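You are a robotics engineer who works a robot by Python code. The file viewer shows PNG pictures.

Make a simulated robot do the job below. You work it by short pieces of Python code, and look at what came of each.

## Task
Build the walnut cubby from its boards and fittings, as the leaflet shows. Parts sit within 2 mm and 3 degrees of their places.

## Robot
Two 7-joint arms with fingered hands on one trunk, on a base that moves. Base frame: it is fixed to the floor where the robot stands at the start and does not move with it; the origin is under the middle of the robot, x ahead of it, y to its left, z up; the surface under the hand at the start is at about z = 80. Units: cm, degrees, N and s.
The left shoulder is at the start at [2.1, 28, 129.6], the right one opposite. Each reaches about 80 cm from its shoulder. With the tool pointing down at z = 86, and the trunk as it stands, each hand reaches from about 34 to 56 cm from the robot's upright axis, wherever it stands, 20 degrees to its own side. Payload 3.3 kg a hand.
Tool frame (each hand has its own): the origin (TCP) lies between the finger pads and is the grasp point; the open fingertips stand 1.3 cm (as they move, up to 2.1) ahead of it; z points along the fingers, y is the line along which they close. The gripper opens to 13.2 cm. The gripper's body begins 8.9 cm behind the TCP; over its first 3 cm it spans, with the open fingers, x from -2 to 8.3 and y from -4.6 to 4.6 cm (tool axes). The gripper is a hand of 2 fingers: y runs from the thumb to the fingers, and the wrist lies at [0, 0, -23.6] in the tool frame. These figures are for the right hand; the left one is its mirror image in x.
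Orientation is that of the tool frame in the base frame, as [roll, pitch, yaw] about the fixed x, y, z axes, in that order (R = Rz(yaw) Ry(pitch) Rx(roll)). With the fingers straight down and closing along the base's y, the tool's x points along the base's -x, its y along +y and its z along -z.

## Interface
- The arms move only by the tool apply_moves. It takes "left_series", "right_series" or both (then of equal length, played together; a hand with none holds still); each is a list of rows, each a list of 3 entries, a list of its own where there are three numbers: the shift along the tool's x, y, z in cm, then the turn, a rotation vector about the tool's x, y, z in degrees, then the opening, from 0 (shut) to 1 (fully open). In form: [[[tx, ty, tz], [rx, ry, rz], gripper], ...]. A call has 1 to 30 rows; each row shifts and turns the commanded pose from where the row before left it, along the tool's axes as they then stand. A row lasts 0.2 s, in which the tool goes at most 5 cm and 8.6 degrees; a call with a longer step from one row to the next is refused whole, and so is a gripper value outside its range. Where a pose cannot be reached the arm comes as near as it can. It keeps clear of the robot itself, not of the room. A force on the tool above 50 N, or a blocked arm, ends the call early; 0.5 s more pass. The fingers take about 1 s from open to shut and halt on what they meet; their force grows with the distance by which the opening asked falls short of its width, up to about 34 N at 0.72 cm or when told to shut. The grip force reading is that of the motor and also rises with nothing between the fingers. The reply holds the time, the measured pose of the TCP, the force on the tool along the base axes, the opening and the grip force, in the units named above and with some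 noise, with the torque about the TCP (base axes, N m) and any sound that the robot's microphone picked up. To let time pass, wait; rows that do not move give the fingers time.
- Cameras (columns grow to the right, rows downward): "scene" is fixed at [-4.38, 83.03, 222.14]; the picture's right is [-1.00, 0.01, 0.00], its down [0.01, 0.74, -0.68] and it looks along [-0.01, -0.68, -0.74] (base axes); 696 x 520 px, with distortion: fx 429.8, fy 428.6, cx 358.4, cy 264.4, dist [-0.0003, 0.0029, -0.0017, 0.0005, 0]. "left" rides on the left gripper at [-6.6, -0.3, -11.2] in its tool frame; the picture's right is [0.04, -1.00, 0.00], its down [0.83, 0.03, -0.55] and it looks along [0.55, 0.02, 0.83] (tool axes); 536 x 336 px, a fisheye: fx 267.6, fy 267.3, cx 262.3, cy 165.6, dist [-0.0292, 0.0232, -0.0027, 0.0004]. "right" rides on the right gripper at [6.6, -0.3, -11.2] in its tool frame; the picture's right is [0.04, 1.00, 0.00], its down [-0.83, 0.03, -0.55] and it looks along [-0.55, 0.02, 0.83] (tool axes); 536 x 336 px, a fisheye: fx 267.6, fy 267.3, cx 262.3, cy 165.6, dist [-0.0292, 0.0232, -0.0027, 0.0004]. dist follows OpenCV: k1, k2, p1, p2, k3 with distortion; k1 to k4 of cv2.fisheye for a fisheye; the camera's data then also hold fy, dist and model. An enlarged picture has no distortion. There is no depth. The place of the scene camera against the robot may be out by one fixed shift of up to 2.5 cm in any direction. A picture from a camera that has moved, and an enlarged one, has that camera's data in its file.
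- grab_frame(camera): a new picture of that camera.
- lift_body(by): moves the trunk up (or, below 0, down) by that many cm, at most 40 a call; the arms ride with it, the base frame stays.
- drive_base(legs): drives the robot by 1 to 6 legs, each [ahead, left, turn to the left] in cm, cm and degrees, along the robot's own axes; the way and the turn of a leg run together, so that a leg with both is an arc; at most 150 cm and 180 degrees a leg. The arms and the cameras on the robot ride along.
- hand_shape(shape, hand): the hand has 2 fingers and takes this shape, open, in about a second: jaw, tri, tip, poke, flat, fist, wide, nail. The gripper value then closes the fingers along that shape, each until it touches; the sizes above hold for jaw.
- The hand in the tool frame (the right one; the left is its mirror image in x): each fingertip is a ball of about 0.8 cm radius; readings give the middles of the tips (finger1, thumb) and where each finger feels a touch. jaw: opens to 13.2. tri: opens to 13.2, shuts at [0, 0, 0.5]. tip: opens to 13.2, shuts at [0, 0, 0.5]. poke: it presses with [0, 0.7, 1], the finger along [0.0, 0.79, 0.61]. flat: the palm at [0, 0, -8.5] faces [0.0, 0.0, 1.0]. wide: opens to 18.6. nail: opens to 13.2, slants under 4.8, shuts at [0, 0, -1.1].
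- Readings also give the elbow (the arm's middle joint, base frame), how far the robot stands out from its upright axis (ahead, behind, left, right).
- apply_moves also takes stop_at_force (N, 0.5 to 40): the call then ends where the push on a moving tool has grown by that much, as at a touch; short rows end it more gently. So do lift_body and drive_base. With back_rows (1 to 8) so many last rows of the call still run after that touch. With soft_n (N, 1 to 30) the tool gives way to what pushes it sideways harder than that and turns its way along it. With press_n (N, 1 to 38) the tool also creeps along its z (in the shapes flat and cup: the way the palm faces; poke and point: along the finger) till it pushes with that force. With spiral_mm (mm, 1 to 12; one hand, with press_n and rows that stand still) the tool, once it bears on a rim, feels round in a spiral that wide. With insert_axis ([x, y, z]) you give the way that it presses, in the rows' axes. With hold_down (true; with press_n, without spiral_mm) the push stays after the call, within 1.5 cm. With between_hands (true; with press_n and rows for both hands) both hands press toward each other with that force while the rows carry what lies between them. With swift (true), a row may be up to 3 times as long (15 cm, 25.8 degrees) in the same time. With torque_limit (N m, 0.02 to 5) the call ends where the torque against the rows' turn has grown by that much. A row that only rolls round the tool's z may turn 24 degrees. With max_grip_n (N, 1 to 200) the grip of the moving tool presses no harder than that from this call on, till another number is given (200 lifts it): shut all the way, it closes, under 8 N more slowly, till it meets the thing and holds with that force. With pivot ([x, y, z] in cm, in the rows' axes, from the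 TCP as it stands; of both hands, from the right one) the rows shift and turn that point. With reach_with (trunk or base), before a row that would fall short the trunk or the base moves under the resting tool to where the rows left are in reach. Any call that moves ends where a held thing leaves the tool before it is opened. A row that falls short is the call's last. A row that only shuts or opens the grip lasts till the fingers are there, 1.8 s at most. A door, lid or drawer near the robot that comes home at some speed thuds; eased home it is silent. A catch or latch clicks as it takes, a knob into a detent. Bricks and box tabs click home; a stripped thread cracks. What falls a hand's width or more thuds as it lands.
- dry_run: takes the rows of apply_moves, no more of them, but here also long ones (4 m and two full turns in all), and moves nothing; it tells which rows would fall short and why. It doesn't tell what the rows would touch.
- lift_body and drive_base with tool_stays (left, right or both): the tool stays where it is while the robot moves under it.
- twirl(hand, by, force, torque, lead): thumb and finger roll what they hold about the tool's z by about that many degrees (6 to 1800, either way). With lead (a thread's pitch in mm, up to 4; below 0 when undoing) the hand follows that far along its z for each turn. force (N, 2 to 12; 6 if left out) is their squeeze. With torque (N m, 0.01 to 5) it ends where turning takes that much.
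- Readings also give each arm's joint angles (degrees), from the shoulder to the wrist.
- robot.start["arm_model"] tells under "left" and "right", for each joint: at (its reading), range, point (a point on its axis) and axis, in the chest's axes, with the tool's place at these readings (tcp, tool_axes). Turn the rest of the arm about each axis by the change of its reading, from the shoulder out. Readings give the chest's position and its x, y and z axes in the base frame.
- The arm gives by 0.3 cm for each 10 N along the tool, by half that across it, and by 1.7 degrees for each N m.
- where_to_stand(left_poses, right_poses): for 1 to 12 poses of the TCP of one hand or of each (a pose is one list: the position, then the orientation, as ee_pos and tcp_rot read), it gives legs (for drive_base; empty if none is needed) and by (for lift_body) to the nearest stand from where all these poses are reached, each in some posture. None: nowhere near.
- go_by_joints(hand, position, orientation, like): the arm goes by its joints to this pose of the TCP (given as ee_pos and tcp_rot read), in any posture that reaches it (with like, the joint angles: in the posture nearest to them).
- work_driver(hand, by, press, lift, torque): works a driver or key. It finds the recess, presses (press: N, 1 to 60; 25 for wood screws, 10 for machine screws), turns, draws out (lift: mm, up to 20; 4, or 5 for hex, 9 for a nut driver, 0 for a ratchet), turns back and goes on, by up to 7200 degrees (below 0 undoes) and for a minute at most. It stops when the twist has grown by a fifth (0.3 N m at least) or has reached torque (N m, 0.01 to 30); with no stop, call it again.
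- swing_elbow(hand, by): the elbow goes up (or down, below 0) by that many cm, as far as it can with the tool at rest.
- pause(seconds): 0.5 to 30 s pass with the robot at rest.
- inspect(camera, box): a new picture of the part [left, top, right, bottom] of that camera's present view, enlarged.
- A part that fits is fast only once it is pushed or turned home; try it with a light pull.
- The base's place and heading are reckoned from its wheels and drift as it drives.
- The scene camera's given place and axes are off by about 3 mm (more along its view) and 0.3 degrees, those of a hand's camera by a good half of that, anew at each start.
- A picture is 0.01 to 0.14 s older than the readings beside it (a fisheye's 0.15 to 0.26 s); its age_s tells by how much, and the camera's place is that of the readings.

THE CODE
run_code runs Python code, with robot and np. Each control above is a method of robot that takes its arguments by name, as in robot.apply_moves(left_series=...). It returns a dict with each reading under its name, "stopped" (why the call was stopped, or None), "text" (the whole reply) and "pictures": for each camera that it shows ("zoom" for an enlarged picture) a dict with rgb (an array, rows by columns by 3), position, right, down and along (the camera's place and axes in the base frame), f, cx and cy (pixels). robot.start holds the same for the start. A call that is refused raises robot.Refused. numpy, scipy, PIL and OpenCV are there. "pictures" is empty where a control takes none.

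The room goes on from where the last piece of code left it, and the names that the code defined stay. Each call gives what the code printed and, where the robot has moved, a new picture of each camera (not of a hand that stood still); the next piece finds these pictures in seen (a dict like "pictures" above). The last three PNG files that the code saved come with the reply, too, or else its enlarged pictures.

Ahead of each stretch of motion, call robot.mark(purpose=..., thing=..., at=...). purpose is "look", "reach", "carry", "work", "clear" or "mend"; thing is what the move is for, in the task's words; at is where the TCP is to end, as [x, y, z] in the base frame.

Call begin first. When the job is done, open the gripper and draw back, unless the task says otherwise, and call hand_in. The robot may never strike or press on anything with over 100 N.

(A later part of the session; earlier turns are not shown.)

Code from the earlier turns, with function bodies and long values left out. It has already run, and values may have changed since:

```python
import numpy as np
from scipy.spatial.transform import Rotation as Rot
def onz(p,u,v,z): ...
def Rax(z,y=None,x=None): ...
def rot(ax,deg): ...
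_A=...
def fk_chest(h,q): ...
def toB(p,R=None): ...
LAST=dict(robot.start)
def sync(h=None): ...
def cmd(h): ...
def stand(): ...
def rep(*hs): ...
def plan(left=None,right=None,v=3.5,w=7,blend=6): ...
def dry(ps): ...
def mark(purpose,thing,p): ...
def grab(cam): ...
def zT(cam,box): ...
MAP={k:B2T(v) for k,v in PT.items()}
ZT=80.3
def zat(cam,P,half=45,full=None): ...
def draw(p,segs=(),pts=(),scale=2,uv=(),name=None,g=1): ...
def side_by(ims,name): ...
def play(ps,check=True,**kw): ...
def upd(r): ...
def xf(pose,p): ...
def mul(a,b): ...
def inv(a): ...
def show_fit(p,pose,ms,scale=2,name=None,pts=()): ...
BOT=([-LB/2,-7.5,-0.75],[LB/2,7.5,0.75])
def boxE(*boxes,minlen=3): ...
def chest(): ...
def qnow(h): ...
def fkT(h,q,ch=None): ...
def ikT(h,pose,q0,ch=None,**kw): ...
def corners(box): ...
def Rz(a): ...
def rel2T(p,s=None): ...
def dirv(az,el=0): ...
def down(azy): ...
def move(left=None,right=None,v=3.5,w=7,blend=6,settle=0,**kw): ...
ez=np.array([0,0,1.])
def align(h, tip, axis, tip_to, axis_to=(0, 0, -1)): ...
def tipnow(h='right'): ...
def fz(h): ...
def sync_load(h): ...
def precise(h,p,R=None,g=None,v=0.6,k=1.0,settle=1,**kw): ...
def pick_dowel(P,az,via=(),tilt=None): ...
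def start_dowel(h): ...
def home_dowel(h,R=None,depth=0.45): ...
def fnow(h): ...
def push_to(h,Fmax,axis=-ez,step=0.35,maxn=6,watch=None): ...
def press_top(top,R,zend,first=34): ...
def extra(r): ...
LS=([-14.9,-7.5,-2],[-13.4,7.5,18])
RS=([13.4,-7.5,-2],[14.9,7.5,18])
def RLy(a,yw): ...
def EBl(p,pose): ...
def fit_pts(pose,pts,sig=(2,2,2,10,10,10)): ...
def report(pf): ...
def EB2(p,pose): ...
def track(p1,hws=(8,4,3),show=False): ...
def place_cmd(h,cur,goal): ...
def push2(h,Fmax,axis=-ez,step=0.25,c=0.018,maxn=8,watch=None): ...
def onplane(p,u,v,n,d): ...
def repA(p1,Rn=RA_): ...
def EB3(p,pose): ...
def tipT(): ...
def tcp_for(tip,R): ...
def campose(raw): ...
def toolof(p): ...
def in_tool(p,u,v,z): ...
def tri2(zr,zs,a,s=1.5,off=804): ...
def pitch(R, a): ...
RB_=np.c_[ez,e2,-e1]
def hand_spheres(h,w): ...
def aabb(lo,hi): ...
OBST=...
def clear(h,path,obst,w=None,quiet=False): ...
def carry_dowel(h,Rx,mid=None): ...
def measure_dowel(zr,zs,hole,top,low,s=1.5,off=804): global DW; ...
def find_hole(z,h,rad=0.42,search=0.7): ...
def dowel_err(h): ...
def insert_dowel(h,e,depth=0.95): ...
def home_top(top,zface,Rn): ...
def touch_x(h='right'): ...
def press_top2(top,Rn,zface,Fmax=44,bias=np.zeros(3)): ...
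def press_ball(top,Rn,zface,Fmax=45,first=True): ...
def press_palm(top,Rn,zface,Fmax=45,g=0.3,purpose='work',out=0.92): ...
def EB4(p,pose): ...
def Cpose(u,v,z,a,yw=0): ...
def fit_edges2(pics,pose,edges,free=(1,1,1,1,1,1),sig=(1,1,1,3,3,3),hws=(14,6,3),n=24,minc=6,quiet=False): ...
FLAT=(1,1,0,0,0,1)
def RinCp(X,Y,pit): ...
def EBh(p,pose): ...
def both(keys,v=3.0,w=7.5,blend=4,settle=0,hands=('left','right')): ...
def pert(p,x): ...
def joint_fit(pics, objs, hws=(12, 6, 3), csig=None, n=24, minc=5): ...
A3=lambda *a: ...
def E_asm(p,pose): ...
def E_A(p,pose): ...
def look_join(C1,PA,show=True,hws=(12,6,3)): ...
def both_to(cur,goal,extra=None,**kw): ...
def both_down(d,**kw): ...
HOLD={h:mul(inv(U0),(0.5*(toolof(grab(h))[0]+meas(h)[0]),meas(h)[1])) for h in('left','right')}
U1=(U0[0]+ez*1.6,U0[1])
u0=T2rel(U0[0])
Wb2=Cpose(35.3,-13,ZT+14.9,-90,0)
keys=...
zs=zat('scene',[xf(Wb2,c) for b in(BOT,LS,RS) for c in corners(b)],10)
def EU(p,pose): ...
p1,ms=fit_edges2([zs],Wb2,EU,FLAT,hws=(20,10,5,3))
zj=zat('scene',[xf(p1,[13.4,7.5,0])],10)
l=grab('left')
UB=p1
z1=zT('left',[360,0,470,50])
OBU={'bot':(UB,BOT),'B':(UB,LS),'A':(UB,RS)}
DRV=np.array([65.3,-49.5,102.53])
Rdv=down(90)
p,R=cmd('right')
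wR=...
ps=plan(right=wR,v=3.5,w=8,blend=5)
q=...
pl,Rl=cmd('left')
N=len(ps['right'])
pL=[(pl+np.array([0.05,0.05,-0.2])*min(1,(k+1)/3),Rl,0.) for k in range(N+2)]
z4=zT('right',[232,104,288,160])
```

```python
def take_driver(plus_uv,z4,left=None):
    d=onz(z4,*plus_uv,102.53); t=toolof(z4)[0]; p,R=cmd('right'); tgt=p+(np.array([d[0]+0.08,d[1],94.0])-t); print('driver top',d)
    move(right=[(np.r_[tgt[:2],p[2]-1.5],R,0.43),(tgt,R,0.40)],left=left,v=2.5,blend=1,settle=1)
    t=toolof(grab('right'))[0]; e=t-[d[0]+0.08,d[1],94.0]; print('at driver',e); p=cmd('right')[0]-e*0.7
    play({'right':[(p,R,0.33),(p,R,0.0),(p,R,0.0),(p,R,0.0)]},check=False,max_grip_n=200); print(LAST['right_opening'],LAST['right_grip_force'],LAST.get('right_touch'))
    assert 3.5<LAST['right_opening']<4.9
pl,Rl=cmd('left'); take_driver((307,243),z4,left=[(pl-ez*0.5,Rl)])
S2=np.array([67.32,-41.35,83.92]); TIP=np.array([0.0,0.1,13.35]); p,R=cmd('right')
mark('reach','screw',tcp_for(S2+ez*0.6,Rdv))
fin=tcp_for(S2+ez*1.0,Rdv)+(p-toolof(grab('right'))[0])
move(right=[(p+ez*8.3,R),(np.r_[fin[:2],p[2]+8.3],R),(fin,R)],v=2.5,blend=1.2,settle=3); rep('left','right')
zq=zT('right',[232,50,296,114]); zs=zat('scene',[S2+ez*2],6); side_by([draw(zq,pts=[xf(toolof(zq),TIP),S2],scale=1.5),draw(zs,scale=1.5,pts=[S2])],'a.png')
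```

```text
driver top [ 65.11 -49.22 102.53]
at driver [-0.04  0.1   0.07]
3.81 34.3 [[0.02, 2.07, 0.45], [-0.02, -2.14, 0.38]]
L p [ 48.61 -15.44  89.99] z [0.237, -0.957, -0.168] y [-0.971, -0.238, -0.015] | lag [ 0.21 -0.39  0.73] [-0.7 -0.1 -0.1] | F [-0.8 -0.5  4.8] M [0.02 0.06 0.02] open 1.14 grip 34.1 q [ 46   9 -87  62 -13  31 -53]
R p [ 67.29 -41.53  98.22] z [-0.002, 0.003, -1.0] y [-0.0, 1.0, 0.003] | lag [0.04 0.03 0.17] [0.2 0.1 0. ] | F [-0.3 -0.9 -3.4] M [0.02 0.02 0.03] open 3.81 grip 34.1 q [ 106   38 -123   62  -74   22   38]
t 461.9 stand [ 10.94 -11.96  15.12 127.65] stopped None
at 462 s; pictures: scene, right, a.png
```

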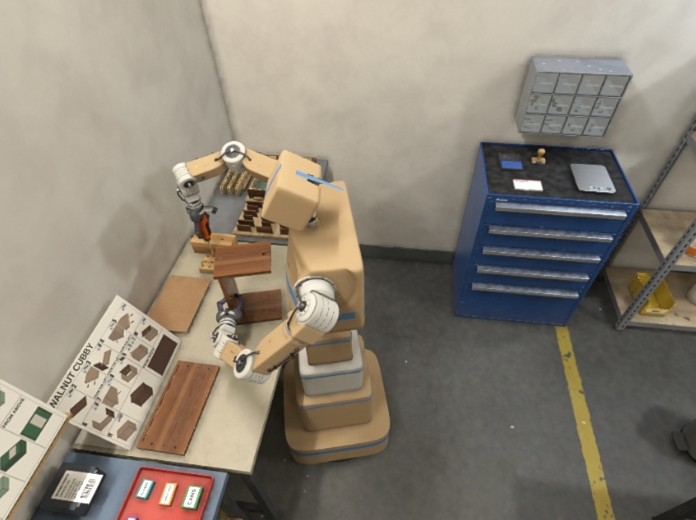

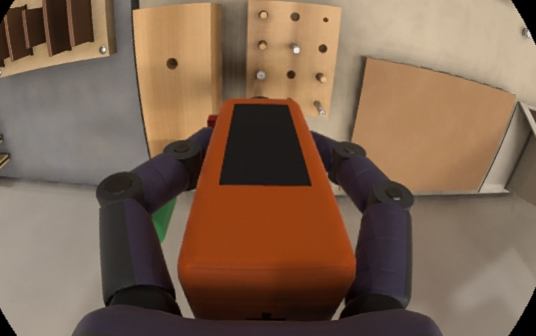

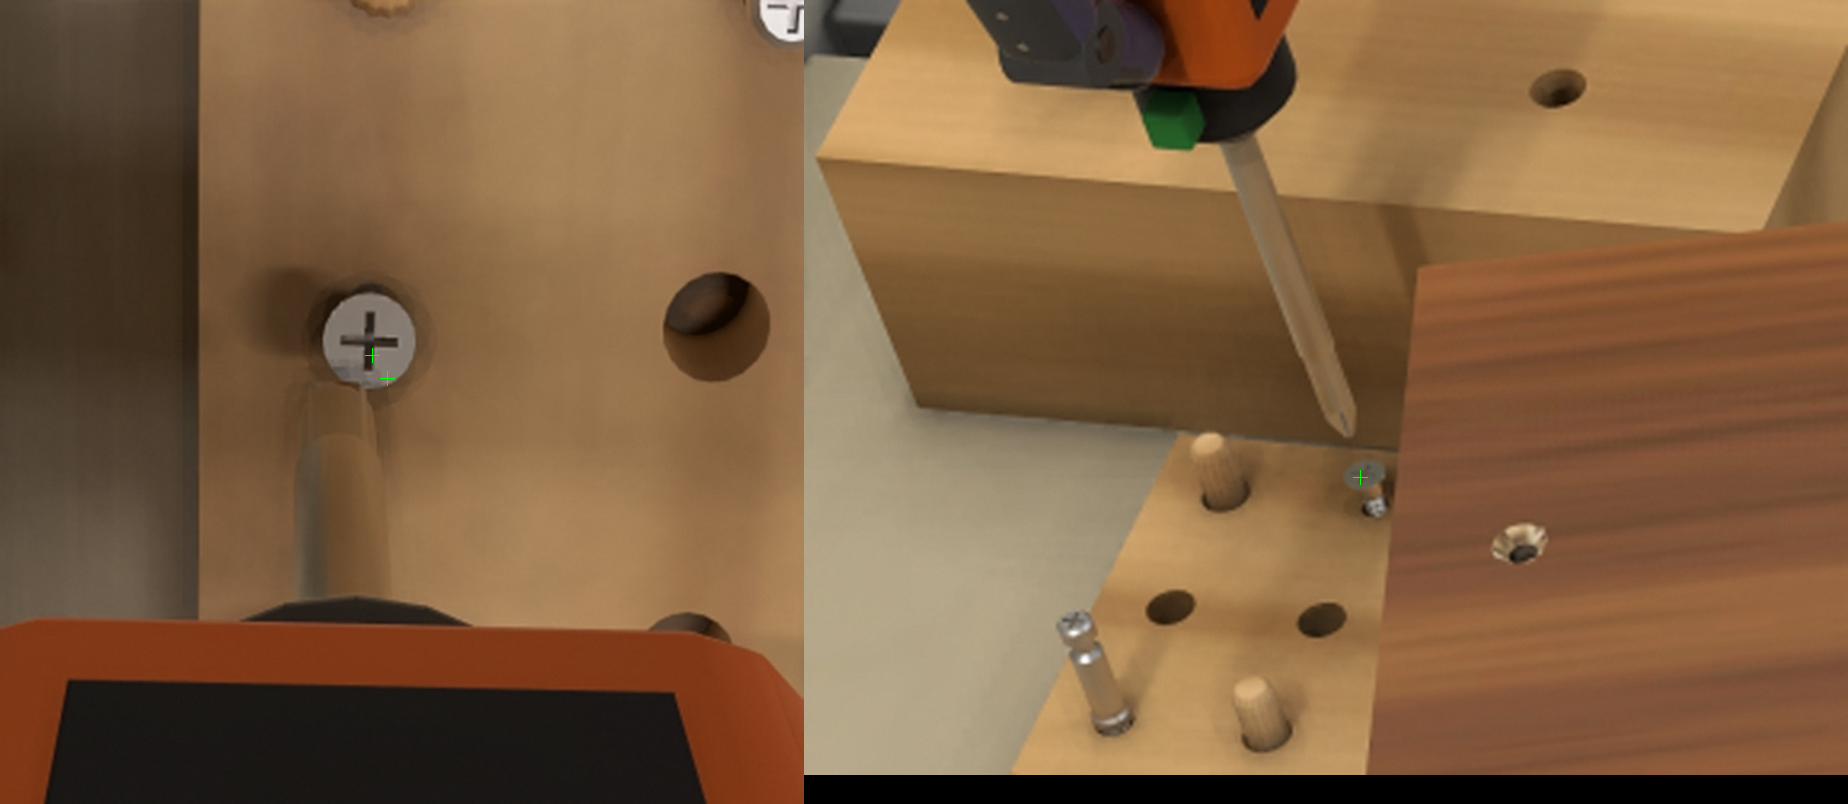

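```python
Tp=tri2(zq,zs,(337,384,1350,436)); Sh=tri2(zq,zs,(369,341,1365,475)); t=toolof(zq); print(Tp,Sh,xf(inv(t),Tp[0]))
TIP=in_tool(zq,337/1.5,384/1.5,13.35); S2=onz(zq,369/1.5,341/1.5,83.92); e=xf(t,TIP)-S2; print('TIP',TIP,'e',e,'by triangulation',Tp[0]-Sh[0])
ax=TIP-np.array([0,0,0.45]); ax/=np.linalg.norm(ax); print('driver axis in tool',ax)
def aim_tip(target,gap,TIPv,axis=None):
    t=toolof(grab('right')); tip=xf(t,TIPv)
    q,Q=align('right',tip,t[1]@(axis if axis is not None else np.array([0,0,1.])),target+ez*gap); move(right=[(q,Q)],v=0.5,w=1,settle=2)
    z=zT('right',[232,44,296,108]); e=xf(toolof(z),TIPv)-target; print('  aim',e)
    if np.hypot(*e[:2])>0.13:
        move(right=[(cmd('right')[0]-[e[0]*.8,e[1]*.8,0.08],)],v=0.5,settle=2); z=zT('right',[232,44,296,108]); e=xf(toolof(z),TIPv)-target; print('  aim',e)
    return z,e
mark('work','screw (pick up on the bit)',tcp_for(S2+ez*2,Rdv))
z,e=aim_tip(S2,0.55,TIP,axis=(ax+[0,0,1])/2)
assert np.hypot(*e[:2])<0.18
r_=upd(robot.work_driver(hand='right',by=360,press=6,lift=20)); extra(r_); sync('right'); rep('left','right')
zq2=zT('right',[232,50,296,114]); side_by([draw(z,scale=1.4),draw(zq2,scale=1.4)],'a.png'); print(xf(toolof(zq2),TIP)-S2)
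```

```text
(array([ 67.37, -41.63,  84.78]), [0.037, 0.037]) (array([ 67.21, -41.37,  83.98]), [0.022, 0.022]) [-0.1  -0.3  13.38]
TIP [-0.06 -0.31 13.35] e [ 0.13 -0.26  0.89] by triangulation [ 0.16 -0.25  0.8 ]
driver axis in tool [-0.   -0.02  1.  ]
  aim [-0.04 -0.04  0.62]
>> turned: 0.0
L p [ 48.61 -15.42  89.98] z [0.235, -0.957, -0.171] y [-0.972, -0.236, -0.015] | lag [ 0.2  -0.37  0.72] [-0.5 -0.  -0.2] | F [-0.1 -1.   4.4] M [ 0.01  0.03 -0.02] open 1.09 grip 34.1 q [ 46   9 -87  62 -13  31 -53]
R p [ 67.44 -41.7   99.27] z [-0.007, 0.024, -1.0] y [-0.002, 1.0, 0.024] | lag [0. 0. 0.] [0. 0. 0.] | F [ 0.5  0.1 -3. ] M [0.   0.   0.01] open 3.76 grip 34.1 q [ 107   39 -122   61  -76   23   36]
t 491.9 stand [ 10.94 -11.96  15.12 127.65] stopped None
[ 0.25 -0.16  1.79]
at 492 s; pictures: scene, right, a.png
```

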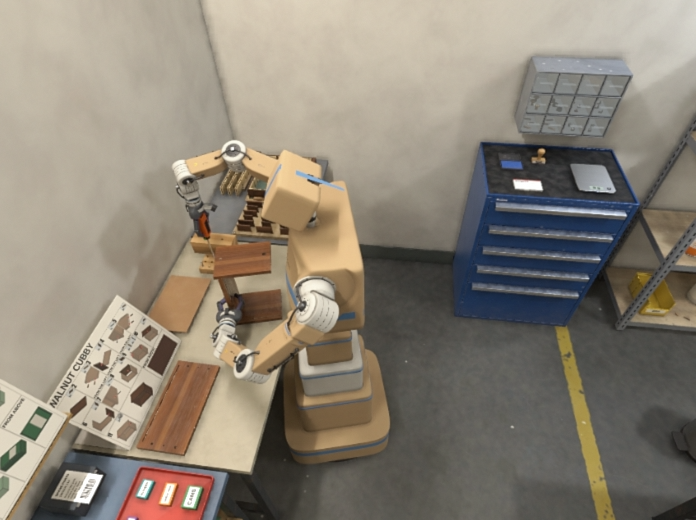

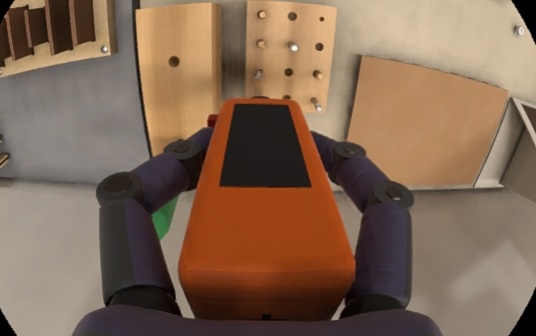

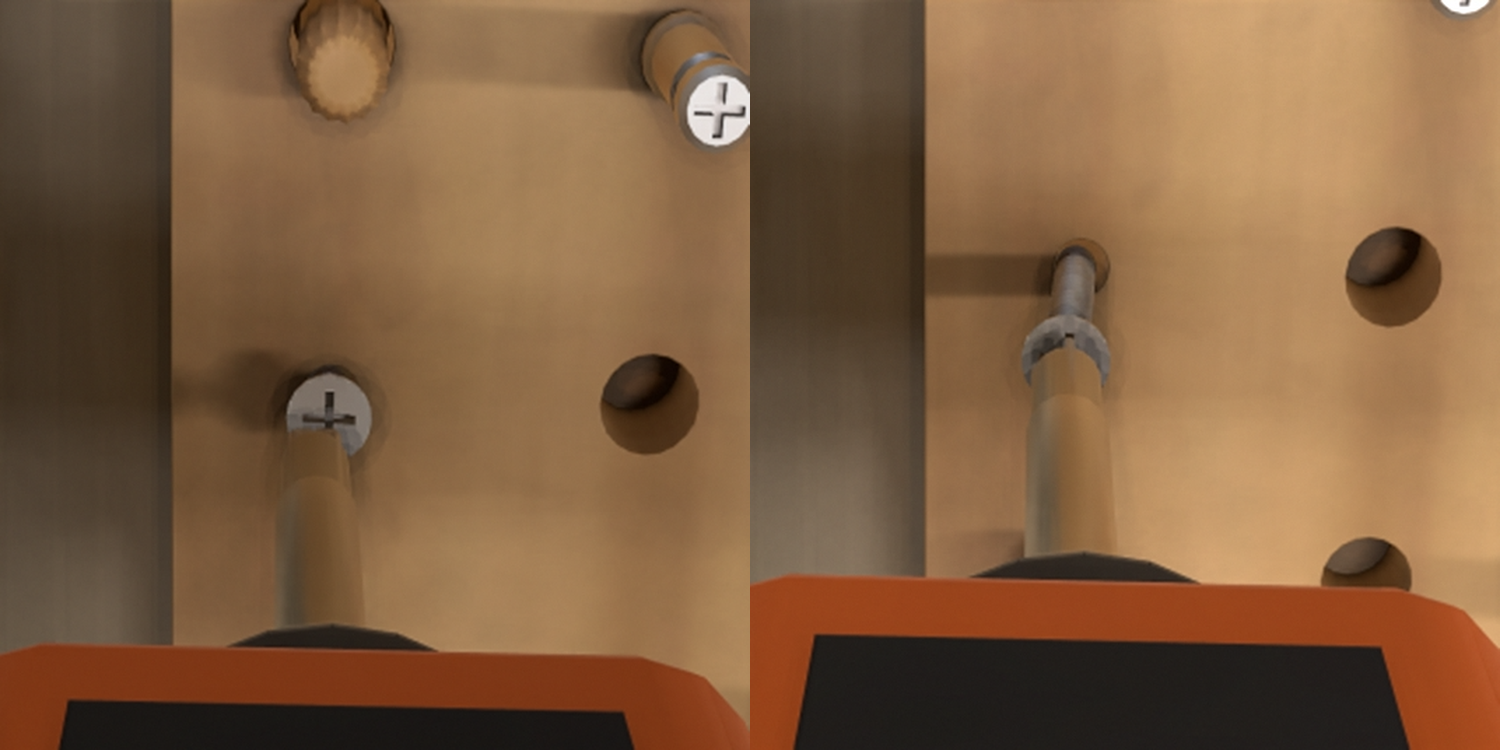

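```python
zs=zat('scene',[xf(UB,c) for b in(BOT,LS,RS) for c in corners(b)],10)
UB,ms=fit_edges2([zs],UB,EU,FLAT,hws=(20,10,5,3)); repA(UB,RB_); HJ=xf(UB,[14.9,-1,0]); print(HJ)
def with_axis(R,ax):
    a=np.array(ax,float)/np.linalg.norm(ax); c=np.cross(a,[0,0,1.]); return R@Rot.from_rotvec(c).as_matrix()
AX=A3(-0.005,-0.024,1); PT=TIP+AX*3.15; Rs=with_axis(down(110),AX); print(Rs@AX)
p,R=cmd('right'); fin=HJ+ez*1.5-Rs@PT
up1=(p+ez*2.2+[-0.15,0.1,0],R)
way=[(p+ez*6.5+[-0.5,0,0],R),((59,-36,119),down(98)),((52.5,-28,128.6),Rs),(fin+[0.5,-1.5,0.6],Rs),(fin,Rs)]
ps=plan(right=[up1]+way,v=3.2,w=7,blend=3); print([xf(inv(UB),xf(x[:2],PT)).round(1).tolist() for x in ps['right'][8:]])
mark('carry','screw',fin)
move(right=[up1],v=1.0); move(right=way,v=3.2,w=7,blend=3,settle=3); rep('left','right')
zq=zT('right',[232,40,296,104]); zs=zat('scene',[HJ,HJ+ez*6],6); side_by([draw(zq,scale=1.5,pts=[HJ]),draw(zs,scale=1.5,pts=[HJ])],'a.png')
```

```text
fit: d [ 0.02 -0.31  0.    0.    0.    0.91] inliers 267/273
centre [ 48.87 -15.84  94.95] tilt [-0.    0.    0.53] about e1,e2,z [-0.    0.    0.53] in hand [ 4.98 -0.23 -0.39]
[ 49.14 -16.8  109.85]
[ 0. -0. -1.]
[[8.4, -21.5, -4.0], [10.5, -19.5, -3.1], [12.6, -17.4, -2.2], [14.6, -15.3, -1.3], [16.4, -12.9, -0.5], [17.1, -10.0, -0.2], [17.1, -7.0, -0.1], [17.0, -4.0, -0.1], [16.7, -1.9, -0.0], [16.4, -1.0, 0.0]]
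L p [ 48.61 -15.4   89.98] z [0.235, -0.957, -0.171] y [-0.972, -0.236, -0.016] | lag [ 0.2  -0.35  0.72] [-0.5 -0.  -0.2] | F [-0.1 -0.9  4.8] M [-0.02  0.03  0.01] open 1.09 grip 34.4 q [ 46   9 -87  62 -13  31 -53]
R p [ 49.13 -16.64 127.6 ] z [-0.01, 0.018, -1.0] y [-0.344, 0.939, 0.021] | lag [-0.02  0.16 -0.26] [-0.1 -0.1  0.1] | F [ 0.7  0.2 -3.6] M [0.   0.   0.01] open 3.76 grip 34.4 q [ 156    3 -128   83  -72   68   63]
t 498.1 stand [ 10.94 -11.96  15.12 127.71] stopped None
at 498 s; pictures: scene, right, a.png
```

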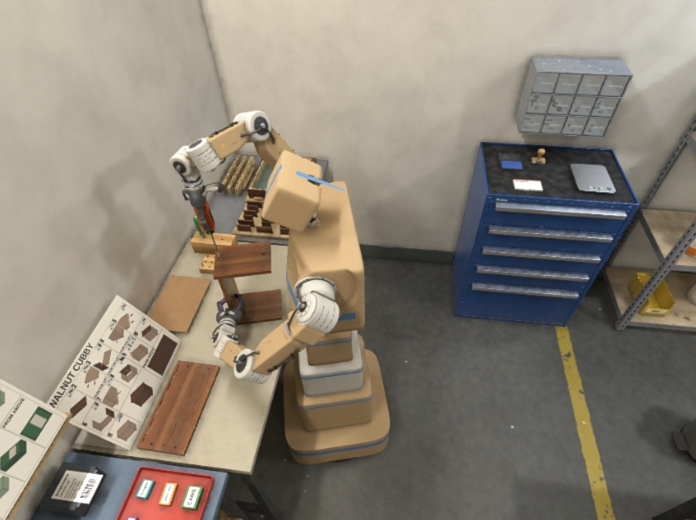

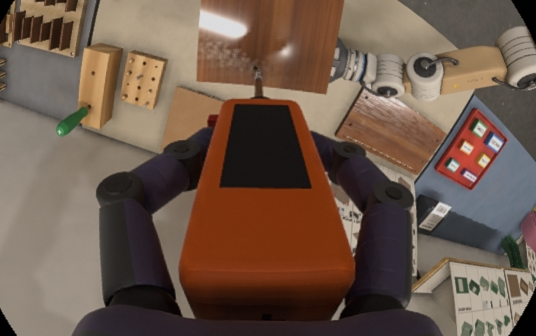

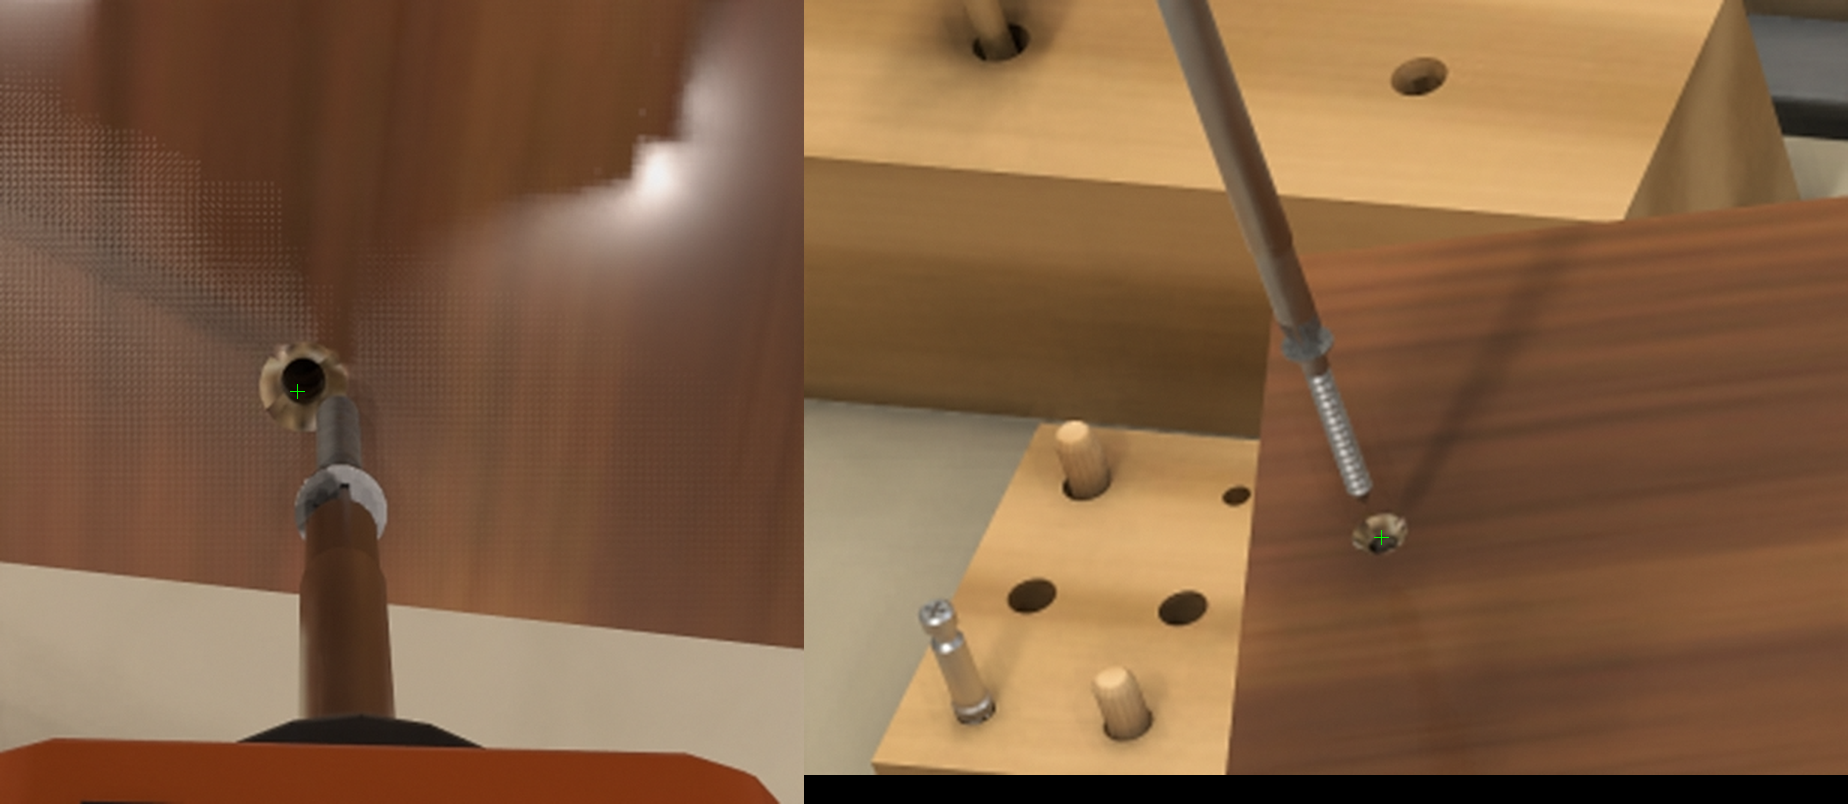

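```python
Hh=tri2(zq,zs,(304,386,1380,534)); Pp=tri2(zq,zs,(338,409,1365,502)); Hd=tri2(zq,zs,(341,509,1308,343)); t=toolof(zq)
print(Hh,Pp,Hd); PT=xf(inv(t),Pp[0]); HJ=Hh[0]; print('point',PT,'head',xf(inv(t),Hd[0]),'e',Pp[0]-HJ)
ax=PT-A3(0,0,0.45); ax/=np.linalg.norm(ax)
mark('work','screw',cmd('right')[0]-ez*4.5)
z,e=aim_tip(HJ,0.5,PT,axis=ax); draw(z,scale=1.2,pts=[HJ,HJ+e],name='b.png')
assert np.hypot(*e[:2])<0.16
r_=upd(robot.work_driver(hand='right',by=7200,press=25,lift=12)); extra(r_); sync('right'); rep('left','right')
zq=zT('right',[232,44,296,108]); zs=zat('scene',[HJ,HJ+ez*3],6); print('tip-hole',xf(toolof(zq),TIP)-HJ)
side_by([draw(zq,scale=1.5),draw(zs,scale=1.5)],'a.png')
```

```text
(array([ 49.08, -16.76, 109.99]), [0.032, 0.032]) (array([ 48.94, -16.47, 111.02]), [0.044, 0.044]) (array([ 48.96, -16.48, 114.51]), [0.057, 0.057])
point [-0.06 -0.35 16.6 ] head [-0.05 -0.3  13.11] e [-0.13  0.29  1.04]
  aim [ 0.11 -0.16  0.49]
  aim [ 0.11 -0.05  0.39]
>> turned: 0.0
>> stopped: the driver has come to a stand: the screw is home, or wants a harder push
L p [ 48.68 -15.31  90.11] z [0.235, -0.957, -0.171] y [-0.972, -0.236, -0.016] | lag [ 0.27 -0.26  0.85] [-0.5 -0.  -0.2] | F [-0.4  0.8  4.9] M [0.02 0.03 0.01] open 1.09 grip 33.9 q [ 46   9 -87  62 -13  31 -53]
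R p [ 49.24 -17.16 123.23] z [-0.015, 0.047, -0.999] y [-0.368, 0.928, 0.049] | lag [0. 0. 0.] [0. 0. 0.] | F [-0.7 -0.5 -2.8] M [ 0.05 -0.   -0.03] open 3.8 grip 34.5 q [ 149   12 -119   93  -70   56   71]
t 531.4 stand [ 10.94 -11.96  15.12 127.71] stopped the driver has come to a stand: the screw is home, or wants a harder push
tip-hole [ 0.1   0.06 -0.1 ]
at 531 s; pictures: scene, right, b.png, a.png
```

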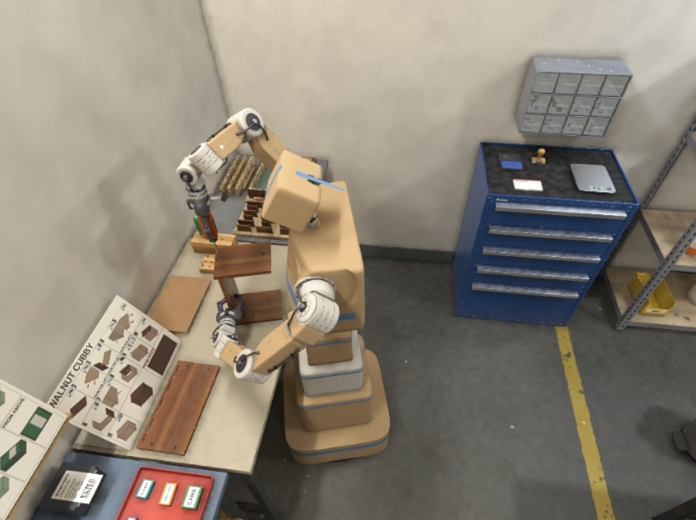

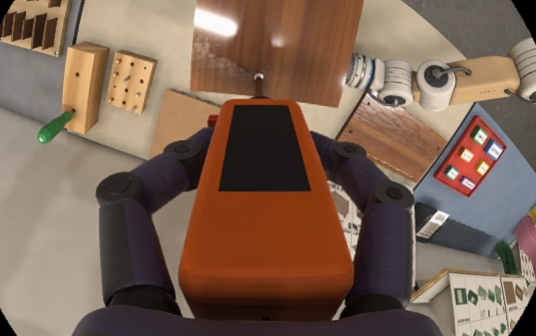

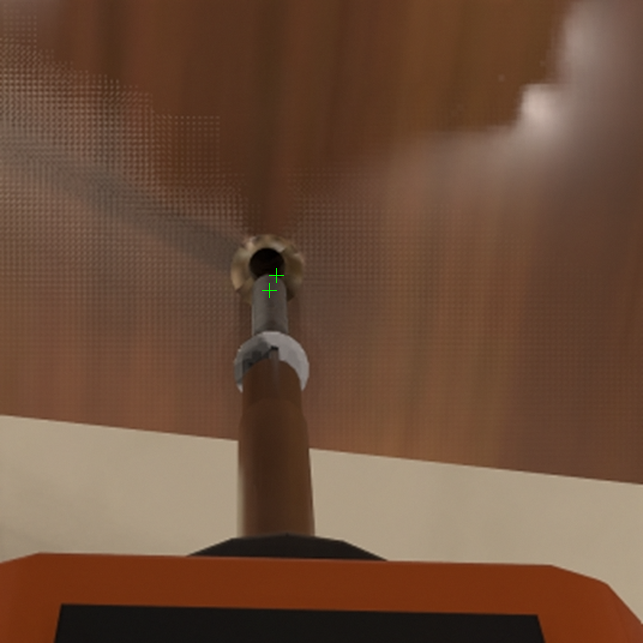

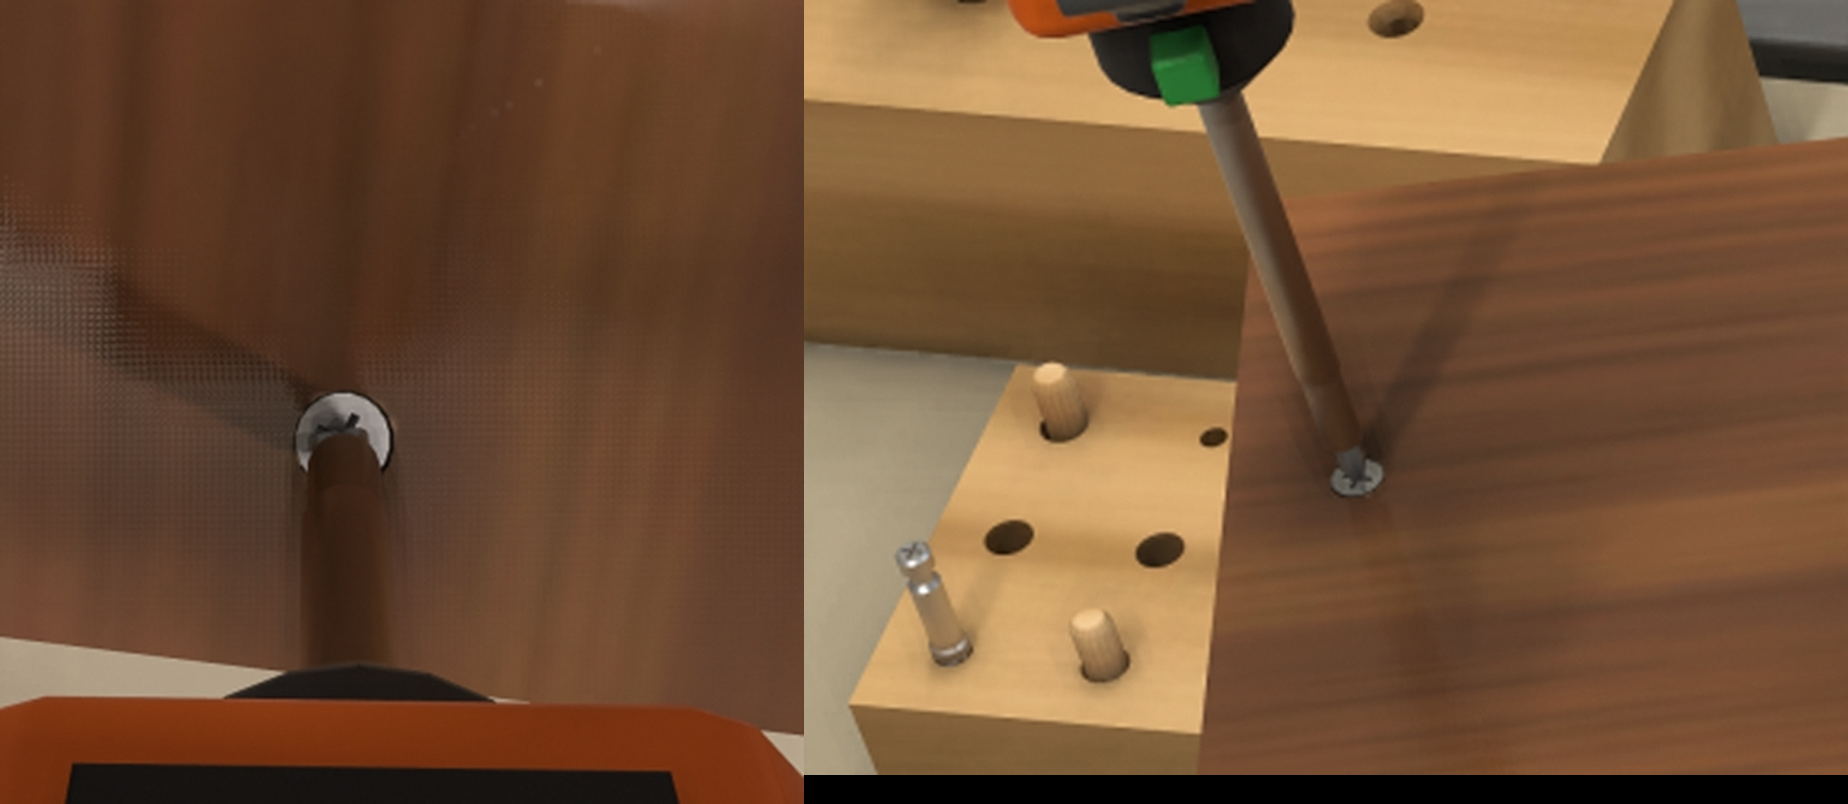

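```python
TIP=in_tool(zq,343/1.5,432/1.5,13.15); print(TIP)
RonA=(A3(14.15,-0.45,5.0),Rax([0,1,0],x=[0,0,1]))
def Uup(cu,cv,phi): return (A3(cu,cv,ZT+2.0),Rz(phi-90))
def Utilt(up,tau,slide=0.0):
    piv=xf(up,[-14.9-slide,0,-2]); R=up[1]@rot([0,1,0],-tau+1e-9); return (piv-R@A3(-14.9,0,-2),R)
def chest_at(s): 
    c=chest(); s0=stand(); return (A3(s[0],s[1],s[3])+Rz(s[2])@A3(0.3,0,0),Rz(s[2]-s0[2])@c[1])
def selfgap(h,q,ch):
    (tp,tR),pts=fkT(h,q,ch); el,wr=pts[3],pts[5]; X=np.vstack([np.linspace(el,wr,6),np.linspace(wr,tp-tR[:,2]*10,4)]); Y=(X-ch[0])@ch[1]
    d1=np.linalg.norm(np.maximum(np.maximum(A3(-14,-17,-22)-Y,Y-A3(13.5,17,14)),0),axis=1); d2=np.where(Y[:,2]<-18,np.hypot(Y[:,0],Y[:,1])-9,99)
    return float(np.minimum(d1,d2).min()-5)
def follow(h,poses,q0,ch,verbose=False):
    q=np.array(q0,float); worst=[0,99,99]
    for P in poses:
        q,e,m_=ikT(h,P,q,ch,iters=40); g=selfgap(h,q,ch); worst=[max(worst[0],e),min(worst[1],m_),min(worst[2],g)]
        if verbose: print('   ',P[0].round(1),np.round(q).astype(int),'e%.1f m%d gap%.1f'%(e,m_,g))
    return np.round(worst,1),q
def pathA(up,sl=0):
    b=Utilt(up,90,-sl); y0=np.degrees(np.arctan2(UB[1][1,1],UB[1][0,1])); y1=np.degrees(np.arctan2(b[1][1,1],b[1][0,1]))
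    P0,P1=mul(UB,RonA),mul(b,RonA); out=[]
    for t in np.linspace(0,1,5): out.append((P0[0]+(P1[0]-P0[0])*t,Rz((y1-y0)*t)@P0[1]))
    for tau in(70,50,30,15,0): out.append(mul(Utilt(up,tau,-sl*min(1,tau/50)),RonA))
    return out
print(Utilt(Uup(50,-19,0),90),mul(UB,RonA))
for S in[(10.94,-11.96,15.12,127.5),(3,-12,15,127.5),(3,0,15,127.5),(3,5,10,127.5),(-3,-3,15,125)]:
    ch=chest_at(S)
    for cu,cv,phi,sl in[(48,-19,0,0),(48,-19,0,10),(48,-19,-10,10),(48,-19,10,10)]:
        w,q=follow('right',pathA(Uup(cu,cv,phi),sl),[50,50,-70,95,-30,45,30],ch); print(S,(cu,cv,phi,sl),w)
```

```text
[ 0.22 -0.27 13.15]
(array([50.  , -2.1 , 94.95]), array([[ 0.,  1., -0.],
       [-0.,  0.,  1.],
       [ 1.,  0.,  0.]])) (array([ 44.18, -17.61, 109.1 ]), array([[-0.96,  0.  , -0.27],
       [-0.27,  0.  ,  0.96],
       [ 0.  ,  1.  ,  0.  ]]))
(10.94, -11.96, 15.12, 127.5) (48, -19, 0, 0) [11.2  0.  -5.4]
(10.94, -11.96, 15.12, 127.5) (48, -19, 0, 10) [ 0.8  0.  -5.5]
(10.94, -11.96, 15.12, 127.5) (48, -19, -10, 10) [ 4.5  0.  -5. ]
(10.94, -11.96, 15.12, 127.5) (48, -19, 10, 10) [ 0.8  0.  -5. ]
(3, -12, 15, 127.5) (48, -19, 0, 0) [10.   0.  -4.5]
(3, -12, 15, 127.5) (48, -19, 0, 10) [ 0.1  0.  -5. ]
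(3, -12, 15, 127.5) (48, -19, -10, 10) [ 3.5  0.  -5. ]
(3, -12, 15, 127.5) (48, -19, 10, 10) [ 0.   6.9 -5. ]
(3, 0, 15, 127.5) (48, -19, 0, 0) [ 0.   2.1 -5. ]
(3, 0, 15, 127.5) (48, -19, 0, 10) [ 0.   0.3 -4.8]
(3, 0, 15, 127.5) (48, -19, -10, 10) [ 0.   1.5 -4.8]
(3, 0, 15, 127.5) (48, -19, 10, 10) [ 2.   0.  -3.7]
(3, 5, 10, 127.5) (48, -19, 0, 0) [ 0.   6.3 -5. ]
(3, 5, 10, 127.5) (48, -19, 0, 10) [ 0.   0.6 -3.9]
(3, 5, 10, 127.5) (48, -19, -10, 10) [ 0.   3.9 -4.8]
(3, 5, 10, 127.5) (48, -19, 10, 10) [ 0.2  0.  -1.4]
(-3, -3, 15, 125) (48, -19, 0, 0) [ 0.1  0.  -4.4]
(-3, -3, 15, 125) (48, -19, 0, 10) [ 0.   6.4 -4.1]
(-3, -3, 15, 125) (48, -19, -10, 10) [ 0.   3.7 -3.3]
(-3, -3, 15, 125) (48, -19, 10, 10) [ 0.   4.4 -2.9]
at 531 s; pictures: none, as the robot has not moved
```

```python
def nullwalk(h,P,q,ch,steps=14,ds=9):
    pc=mul(inv(ch),P); rg=_A[h][3]; out=[q.copy()]
    for sgn in(1,-1):
        qq=q.copy(); prev=None
        for i in range(steps):
            pp,RR,pts,axs=fk_chest(h,qq); J=np.r_[np.cross(axs,pp-pts).T,20*axs.T]; n=np.linalg.svd(J)[2][-1]
            if prev is None: n=n*sgn*np.sign(n[np.abs(n).argmax()])
            elif n@prev<0: n=-n
            prev=n; qq=qq+n*ds
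            for it in range(2):
                pp,RR,pts,axs=fk_chest(h,qq); J=np.r_[np.cross(axs,pp-pts).T,20*axs.T]
                qq=qq+np.degrees(J.T@np.linalg.solve(J@J.T+0.1*np.eye(6),np.r_[pc[0]-pp,20*Rot.from_matrix(pc[1]@RR.T).as_rotvec()]))
            if (qq<rg[:,0]).any() or(qq>rg[:,1]).any(): break
            out.append(qq.copy())
    return out
def margin(h,q): rg=_A[h][3]; return float(np.min(np.minimum(q-rg[:,0],rg[:,1]-q)))
def best(h,P,q,ch):
    q,e,m_=ikT(h,P,q,ch,iters=35)
    if e>0.3: return q,e,0,selfgap(h,q,ch)
    c=[(min(margin(h,x)/4,selfgap(h,x,ch)),x) for x in nullwalk(h,P,q,ch)]; x=max(c,key=lambda t:t[0])[1]
    return x,e,margin(h,x),selfgap(h,x,ch)
def follow(h,poses,q0,ch,verbose=False):
    q=np.array(q0,float); worst=[0,99,99]
    for P in poses:
        q,e,m_,g=best(h,P,q,ch); worst=[max(worst[0],e),min(worst[1],m_),min(worst[2],g)]
        if verbose: print('   ',P[0].round(1),np.round(q).astype(int),'e%.1f m%d gap%.1f'%(e,m_,g))
    return np.round(worst,1),q
print('known good',selfgap('right',np.array([18,30,-72,95,-17,22,109.]),chest()),selfgap('left',np.array([46,9,-87,62,-13,31,-53.]),chest()))
follow('right',pathA(Uup(48,-19,0),0),[50,50,-70,95,-30,45,30],chest_at((3,5,10,127.5)),True)
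for S in[(10.94,-11.96,15.12,127.5),(0,-12,15,127.5),(-5,-12,15,125),(0,0,15,125),(0,0,0,125),(-5,5,0,125),(-5,-5,15,122)]:
    ch=chest_at(S)
    for cu,cv,phi,sl in[(48,-19,0,0),(48,-19,0,10),(48,-19,-10,10)]:
        w,q=follow('right',pathA(Uup(cu,cv,phi),sl),[50,50,-70,95,-30,45,30],ch); print(S,(cu,cv,phi,sl),w)
```

```text
known good 7.609715064478152 9.958282395607759
    [ 44.2 -17.6 109.1] [ 68  66 -96  73   0  88  62] e0.0 m26 gap27.8
    [ 45.  -12.5 109.1] [  1  57  -1 103 -44  42  44] e0.0 m40 gap22.1
    [ 45.9  -7.4 109.1] [ -6  10  29 129 -68  -3  39] e0.0 m15 gap13.0
    [ 46.7  -2.2 109.1] [ 27  37 -90 136  76 -28  -2] e0.0 m7 gap2.1
    [ 47.5   2.9 109.1] [  9  -8 -68 112  83 -11 -32] e0.0 m1 gap-3.4
    [ 47.5  -7.5 109.7] [  5  10 -64 133  82 -16 -14] e0.0 m1 gap-2.1
    [ 47.5 -17.4 106.8] [ -5  33 -56 138  75 -17  28] e0.0 m6 gap4.3
    [ 47.6 -25.8 100.6] [-22  45 -38 124  61  -9  79] e0.0 m20 gap12.7
    [ 47.6 -30.3  94.3] [-29  36 -20 107  45   5 106] e0.0 m36 gap19.1
    [ 47.6 -33.2  87.1] [-24  29 -16  85  39  20 128] e0.0 m41 gap19.3
(10.94, -11.96, 15.12, 127.5) (48, -19, 0, 0) [11.2  0.  -5.4]
(10.94, -11.96, 15.12, 127.5) (48, -19, 0, 10) [ 0.8  0.  -5.5]
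(10.94, -11.96, 15.12, 127.5) (48, -19, -10, 10) [ 4.5  0.  -5. ]
(0, -12, 15, 127.5) (48, -19, 0, 0) [ 9.6  0.  -3.9]
(0, -12, 15, 127.5) (48, -19, 0, 10) [ 0.   2.5 -2.9]
(0, -12, 15, 127.5) (48, -19, -10, 10) [ 3.   0.  -3.7]
(-5, -12, 15, 125) (48, -19, 0, 0) [ 8.6  0.  -2.7]
(-5, -12, 15, 125) (48, -19, 0, 10) [ 0.   2.3 -2.8]
(-5, -12, 15, 125) (48, -19, -10, 10) [ 2.3  0.  -2.5]
(0, 0, 15, 125) (48, -19, 0, 0) [ 0.   1.5 -3.2]
(0, 0, 15, 125) (48, -19, 0, 10) [ 0.   0.5 -2.7]
(0, 0, 15, 125) (48, -19, -10, 10) [ 0.   0.6 -3.4]
(0, 0, 0, 125) (48, -19, 0, 0) [ 0.4  0.  -4.4]
(0, 0, 0, 125) (48, -19, 0, 10) [ 0.   4.7 -1.2]
(0, 0, 0, 125) (48, -19, -10, 10) [ 0.   4.2 -2.8]
(-5, 5, 0, 125) (48, -19, 0, 0) [50.4  0.   2.9]
(-5, 5, 0, 125) (48, -19, 0, 10) [53.8  0.   4.8]
(-5, 5, 0, 125) (48, -19, -10, 10) [45.2  0.   3.9]
(-5, -5, 15, 122) (48, -19, 0, 0) [ 1.   0.  -3.5]
(-5, -5, 15, 122) (48, -19, 0, 10) [ 0.   3.7 -1.8]
(-5, -5, 15, 122) (48, -19, -10, 10) [ 0.   3.2 -3.2]
at 531 s; pictures: none, as the robot has not moved
```

```python
S1=stand(); chS1=chest()
def evalplace(cu,cv,F,S,dl=(0,20),verbose=False):
    up=Uup(cu,cv,F-180); ch=chest_at(S); out={}
    az=F+90-180
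    PR=[(xf(up,[x,y,0])*[1,1,0]+ez*z,down(az+90+90-90)) for x,y,z in((14.15,-5,92),(14.15,-5,104),(14.15,3,92),(-14.15,3,92),(-14.15,-5,92),(-14.15,-5,104),(-14.15,-1,120),(14.15,-1,120))]
    PR=[(p,down(F+90-180+90)) for p,_ in PR]
    res=[best('right',P,np.array([130,20,-112,105,-68,35,40.]),ch) for P in PR]
    out['R']=(round(max(r[1] for r in res),1),round(min(r[2] for r in res)),round(min(r[3] for r in res),1))
    for d in dl:
        PL=[(xf(up,[0,-1,0])*[1,1,0]+ez*z,Rax(dirv(F-180-d),y=s*ez)) for z,s in((101.7,1),(101.7,-1))]
        res=[best('left',P,np.array([25,30,-55,100,-36,26,j7]),ch) for P,j7 in zip(PL,(30,-140))]
        out['L%d'%d]=[(round(r[1],1),round(r[2]),round(r[3],1),int(r[0][6])) for r in res]
    X=np.array([xf(up,[x,y,0]) for x in(-14.9,14.9) for y in(-7.5,7.5)]); out['u']=X[:,0].round(0)[[X[:,0].argmin(),X[:,0].argmax()]].tolist(); out['cam1']=xf(inv(up),MAP['cam1'])[:2].round(1).tolist(); out['holder']=xf(inv(up),[59.5,-33.7,82])[:2].round(1).tolist()
    return out
import time; t0=time.time()
for F in(135,150):
    for cu,cv in((47,-21),(49,-18),(46,-16),(50,-22)):
        print(F,cu,cv,evalplace(cu,cv,F,S1))
print(time.time()-t0)
```

```text
135 47 -21 {'R': (np.float64(10.6), 0, 1.8), 'L0': [(np.float64(0.0), 26, 2.7, 42), (np.float64(0.0), 25, 2.7, -136)], 'L20': [(np.float64(0.0), 33, 8.5, 56), (np.float64(0.0), 33, 8.4, -124)], 'u': [31.0, 63.0], 'cam1': [-18.8, -7.8], 'holder': [0.1, 17.8]}
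135 49 -18 {'R': (np.float64(4.5), 0, 1.9), 'L0': [(np.float64(0.0), 25, 5.1, 49), (np.float64(0.0), 25, 5.1, -131)], 'L20': [(np.float64(0.0), 38, 9.6, 52), (np.float64(0.0), 38, 9.8, -125)], 'u': [33.0, 65.0], 'cam1': [-15.3, -7.1], 'holder': [3.7, 18.5]}
135 46 -16 {'R': (np.float64(5.6), 0, -0.7), 'L0': [(np.float64(0.0), 26, 3.0, 40), (np.float64(0.0), 28, 3.0, -140)], 'L20': [(np.float64(0.0), 39, 8.9, 53), (np.float64(0.0), 37, 9.0, -125)], 'u': [30.0, 62.0], 'cam1': [-16.0, -3.6], 'holder': [3.0, 22.1]}
135 50 -22 {'R': (np.float64(7.2), 0, 4.1), 'L0': [(np.float64(0.0), 20, 5.1, 55), (np.float64(0.0), 20, 5.1, -124)], 'L20': [(np.float64(0.0), 31, 7.8, 47), (np.float64(0.0), 31, 8.2, -129)], 'u': [34.0, 66.0], 'cam1': [-17.4, -10.6], 'holder': [1.6, 15.0]}
150 47 -21 {'R': (np.float64(10.2), 0, 5.3), 'L0': [(np.float64(0.0), 18, -0.9, -5), (np.float64(0.0), 3, -0.9, -168)], 'L20': [(np.float64(0.0), 23, 4.1, 50), (np.float64(0.0), 24, 4.1, -129)], 'u': [33.0, 61.0], 'cam1': [-20.2, -2.7], 'holder': [4.7, 17.2]}
150 49 -18 {'R': (np.float64(4.8), 0, 4.0), 'L0': [(np.float64(0.0), 16, 0.7, 30), (np.float64(0.0), 17, 0.7, -149)], 'L20': [(np.float64(0.0), 25, 6.5, 53), (np.float64(0.0), 29, 6.4, -128)], 'u': [35.0, 63.0], 'cam1': [-16.6, -2.9], 'holder': [8.3, 16.9]}
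150 46 -16 {'R': (np.float64(7.1), 0, 1.4), 'L0': [(np.float64(0.0), 19, -0.7, -13), (np.float64(0.0), 0, -0.7, -171)], 'L20': [(np.float64(0.0), 21, 4.5, 47), (np.float64(0.0), 20, 4.5, -131)], 'u': [32.0, 60.0], 'cam1': [-16.4, 0.7], 'holder': [8.6, 20.5]}
150 50 -22 {'R': (np.float64(6.1), 0, 5.2), 'L0': [(np.float64(0.0), 8, 0.7, 45), (np.float64(0.0), 6, 0.7, -132)], 'L20': [(np.float64(0.0), 26, 6.0, 51), (np.float64(0.0), 24, 6.2, -125)], 'u': [36.0, 64.0], 'cam1': [-19.6, -5.8], 'holder': [5.4, 14.1]}
5.390025615692139
at 531 s; pictures: none, as the robot has not moved
```

```python
def reachmap(h,z,ch,S,us=(18,22,26,30,34,38,42,46,50),vs=(5,0,-5,-10,-15,-20,-25,-30,-35,-40)):
    print('z',z,'   v:',vs)
    for u in us:
        row=[]
        for v in vs:
            q,e,m_=ikT(h,(rel2T([u,v,z],S),down(S[2]+135)),np.array([130,20,-112,105,-68,35,40.]),ch,iters=50); row.append('%4d'%m_ if e<0.2 else '   .')
        print('  u%3d'%u,''.join(row))
for z in(92,104,120): reachmap('right',z,chS1,S1)
```

```text
z 92    v: (5, 0, -5, -10, -15, -20, -25, -30, -35, -40)
  u 18    .   2  10   9   1   .   .   .   .   0
  u 22    .   6  15  16   9   3   0   0   3   5
  u 26    0   9  18  18  17  12  10  10   9   7
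  u 30    0  10  18  18  17  16  14  12  10   8
  u 34    .   9  17  17  17  16  15  13  11  10
  u 38    .   7  16  17  16  16  15  14  12  11
  u 42    .   1  14  15  16  15  15  14  13  12
  u 46    .   .   5  14  14  14  14  13  12  12
  u 50    .   .   .   5  15  12  12  12  11  12
z 104    v: (5, 0, -5, -10, -15, -20, -25, -30, -35, -40)
  u 18    0   8  12   2   .   .   .   .   .   .
  u 22    1  11  18   9   1   .   .   .   .   .
  u 26    2  12  21  17  10   5   2   2   3   .
  u 30    2  12  20  20  18  15  13   9   4   0
  u 34    0  11  19  19  17  15  13  10   6   3
  u 38    .   8  18  17  16  15  13  10   7   5
  u 42    .   3  14  16  15  14  12  10   8   6
  u 46    .   .   7  14  14  13  12  10   8   6
  u 50    .   .   .   6  14  11  10   9   7   6
z 120    v: (5, 0, -5, -10, -15, -20, -25, -30, -35, -40)
  u 18    8  18  21  14   7   1   .   .   .   .
  u 22    8  18  20  18  14   9   6   0   .   .
  u 26    5  16  19  17  15  11   6   1   0   .
  u 30    2  13  18  16  14  11   7   3   0   0
  u 34    .   9  18  16  14  11   8   4   0   0
  u 38    .   3  13  15  13  11   8   5   2   0
  u 42    .   .   6  16  13  11   8   5   2   0
  u 46    .   .   .   0   3   5   4   0   .   .
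  u 50    .   .   .   .   .   .   .   .   .   .
at 531 s; pictures: none, as the robot has not moved
```

```python
def pose6(P):
    p,R=toB(P[0],P[1]); return [float(x) for x in np.r_[p,Rot.from_matrix(R).as_euler('xyz',degrees=True)]]
def wts(L=(),R=()):
    kw={}
    if L: kw['left_poses']=[pose6(P) for P in L]
    if R: kw['right_poses']=[pose6(P) for P in R]
    r=robot.where_to_stand(**kw); return r['text'].replace('\n',' | ')
def setsD(cu,cv,F,d=0):
    up=Uup(cu,cv,F-180)
    L=[(xf(up,[0,-1,0])*[1,1,0]+ez*z,Rax(dirv(F-180-d),y=s*ez)) for z,s in((101.7,1),(101.0,-1),(106,-1))]
    R=[(xf(up,[x,-1,0])*[1,1,0]+ez*z,down(110)) for x in(14.15,-14.15) for z in(118.3,120.5)]+[(A3(70.2,-35.4,100),down(90)),(A3(65.3,-49.4,94),down(90)),(A3(65.3,-49.4,104),down(90))]
    return L,R
def setsC(cu,cv,F):
    up=Uup(cu,cv,F-180)
    return [(xf(up,[x,y,0])*[1,1,0]+ez*z,down(F-90)) for x in(14.15,-14.15) for y in(3,-5) for z in(91.9,104.3)]+[(A3(70.26,-41.4,84.55),down(45))]
for F,cu,cv in((140,48,-18),(150,48,-19),(150,50,-19),(160,50,-20),(165,51,-20),(170,52,-20)):
    L,R=setsD(cu,cv,F); print(F,cu,cv,'D:',wts(L,R),'\n      C:',wts((),setsC(cu,cv,F)))
```

```text
140 48 -18 D: legs: [[0.0, 7.5, 0.0]] | by: 0.0 
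      C: legs: None | by: None
150 48 -19 D: legs: [[-7.5, -7.5, 0.0], [0.0, 0.0, 15.0]] | by: 10.0 
      C: legs: None | by: None
150 50 -19 D: legs: [] | by: 10.0 
      C: legs: None | by: None
160 50 -20 D: legs: None | by: None 
      C: legs: [[7.5, 22.5, 0.0], [0.0, 0.0, 15.0]] | by: -20.0
165 51 -20 D: legs: None | by: None 
      C: legs: [[0.0, 7.5, 0.0]] | by: -10.0
170 52 -20 D: legs: None | by: None 
      C: legs: [[0.0, 7.5, 0.0]] | by: -10.0
at 531 s; pictures: scene
```

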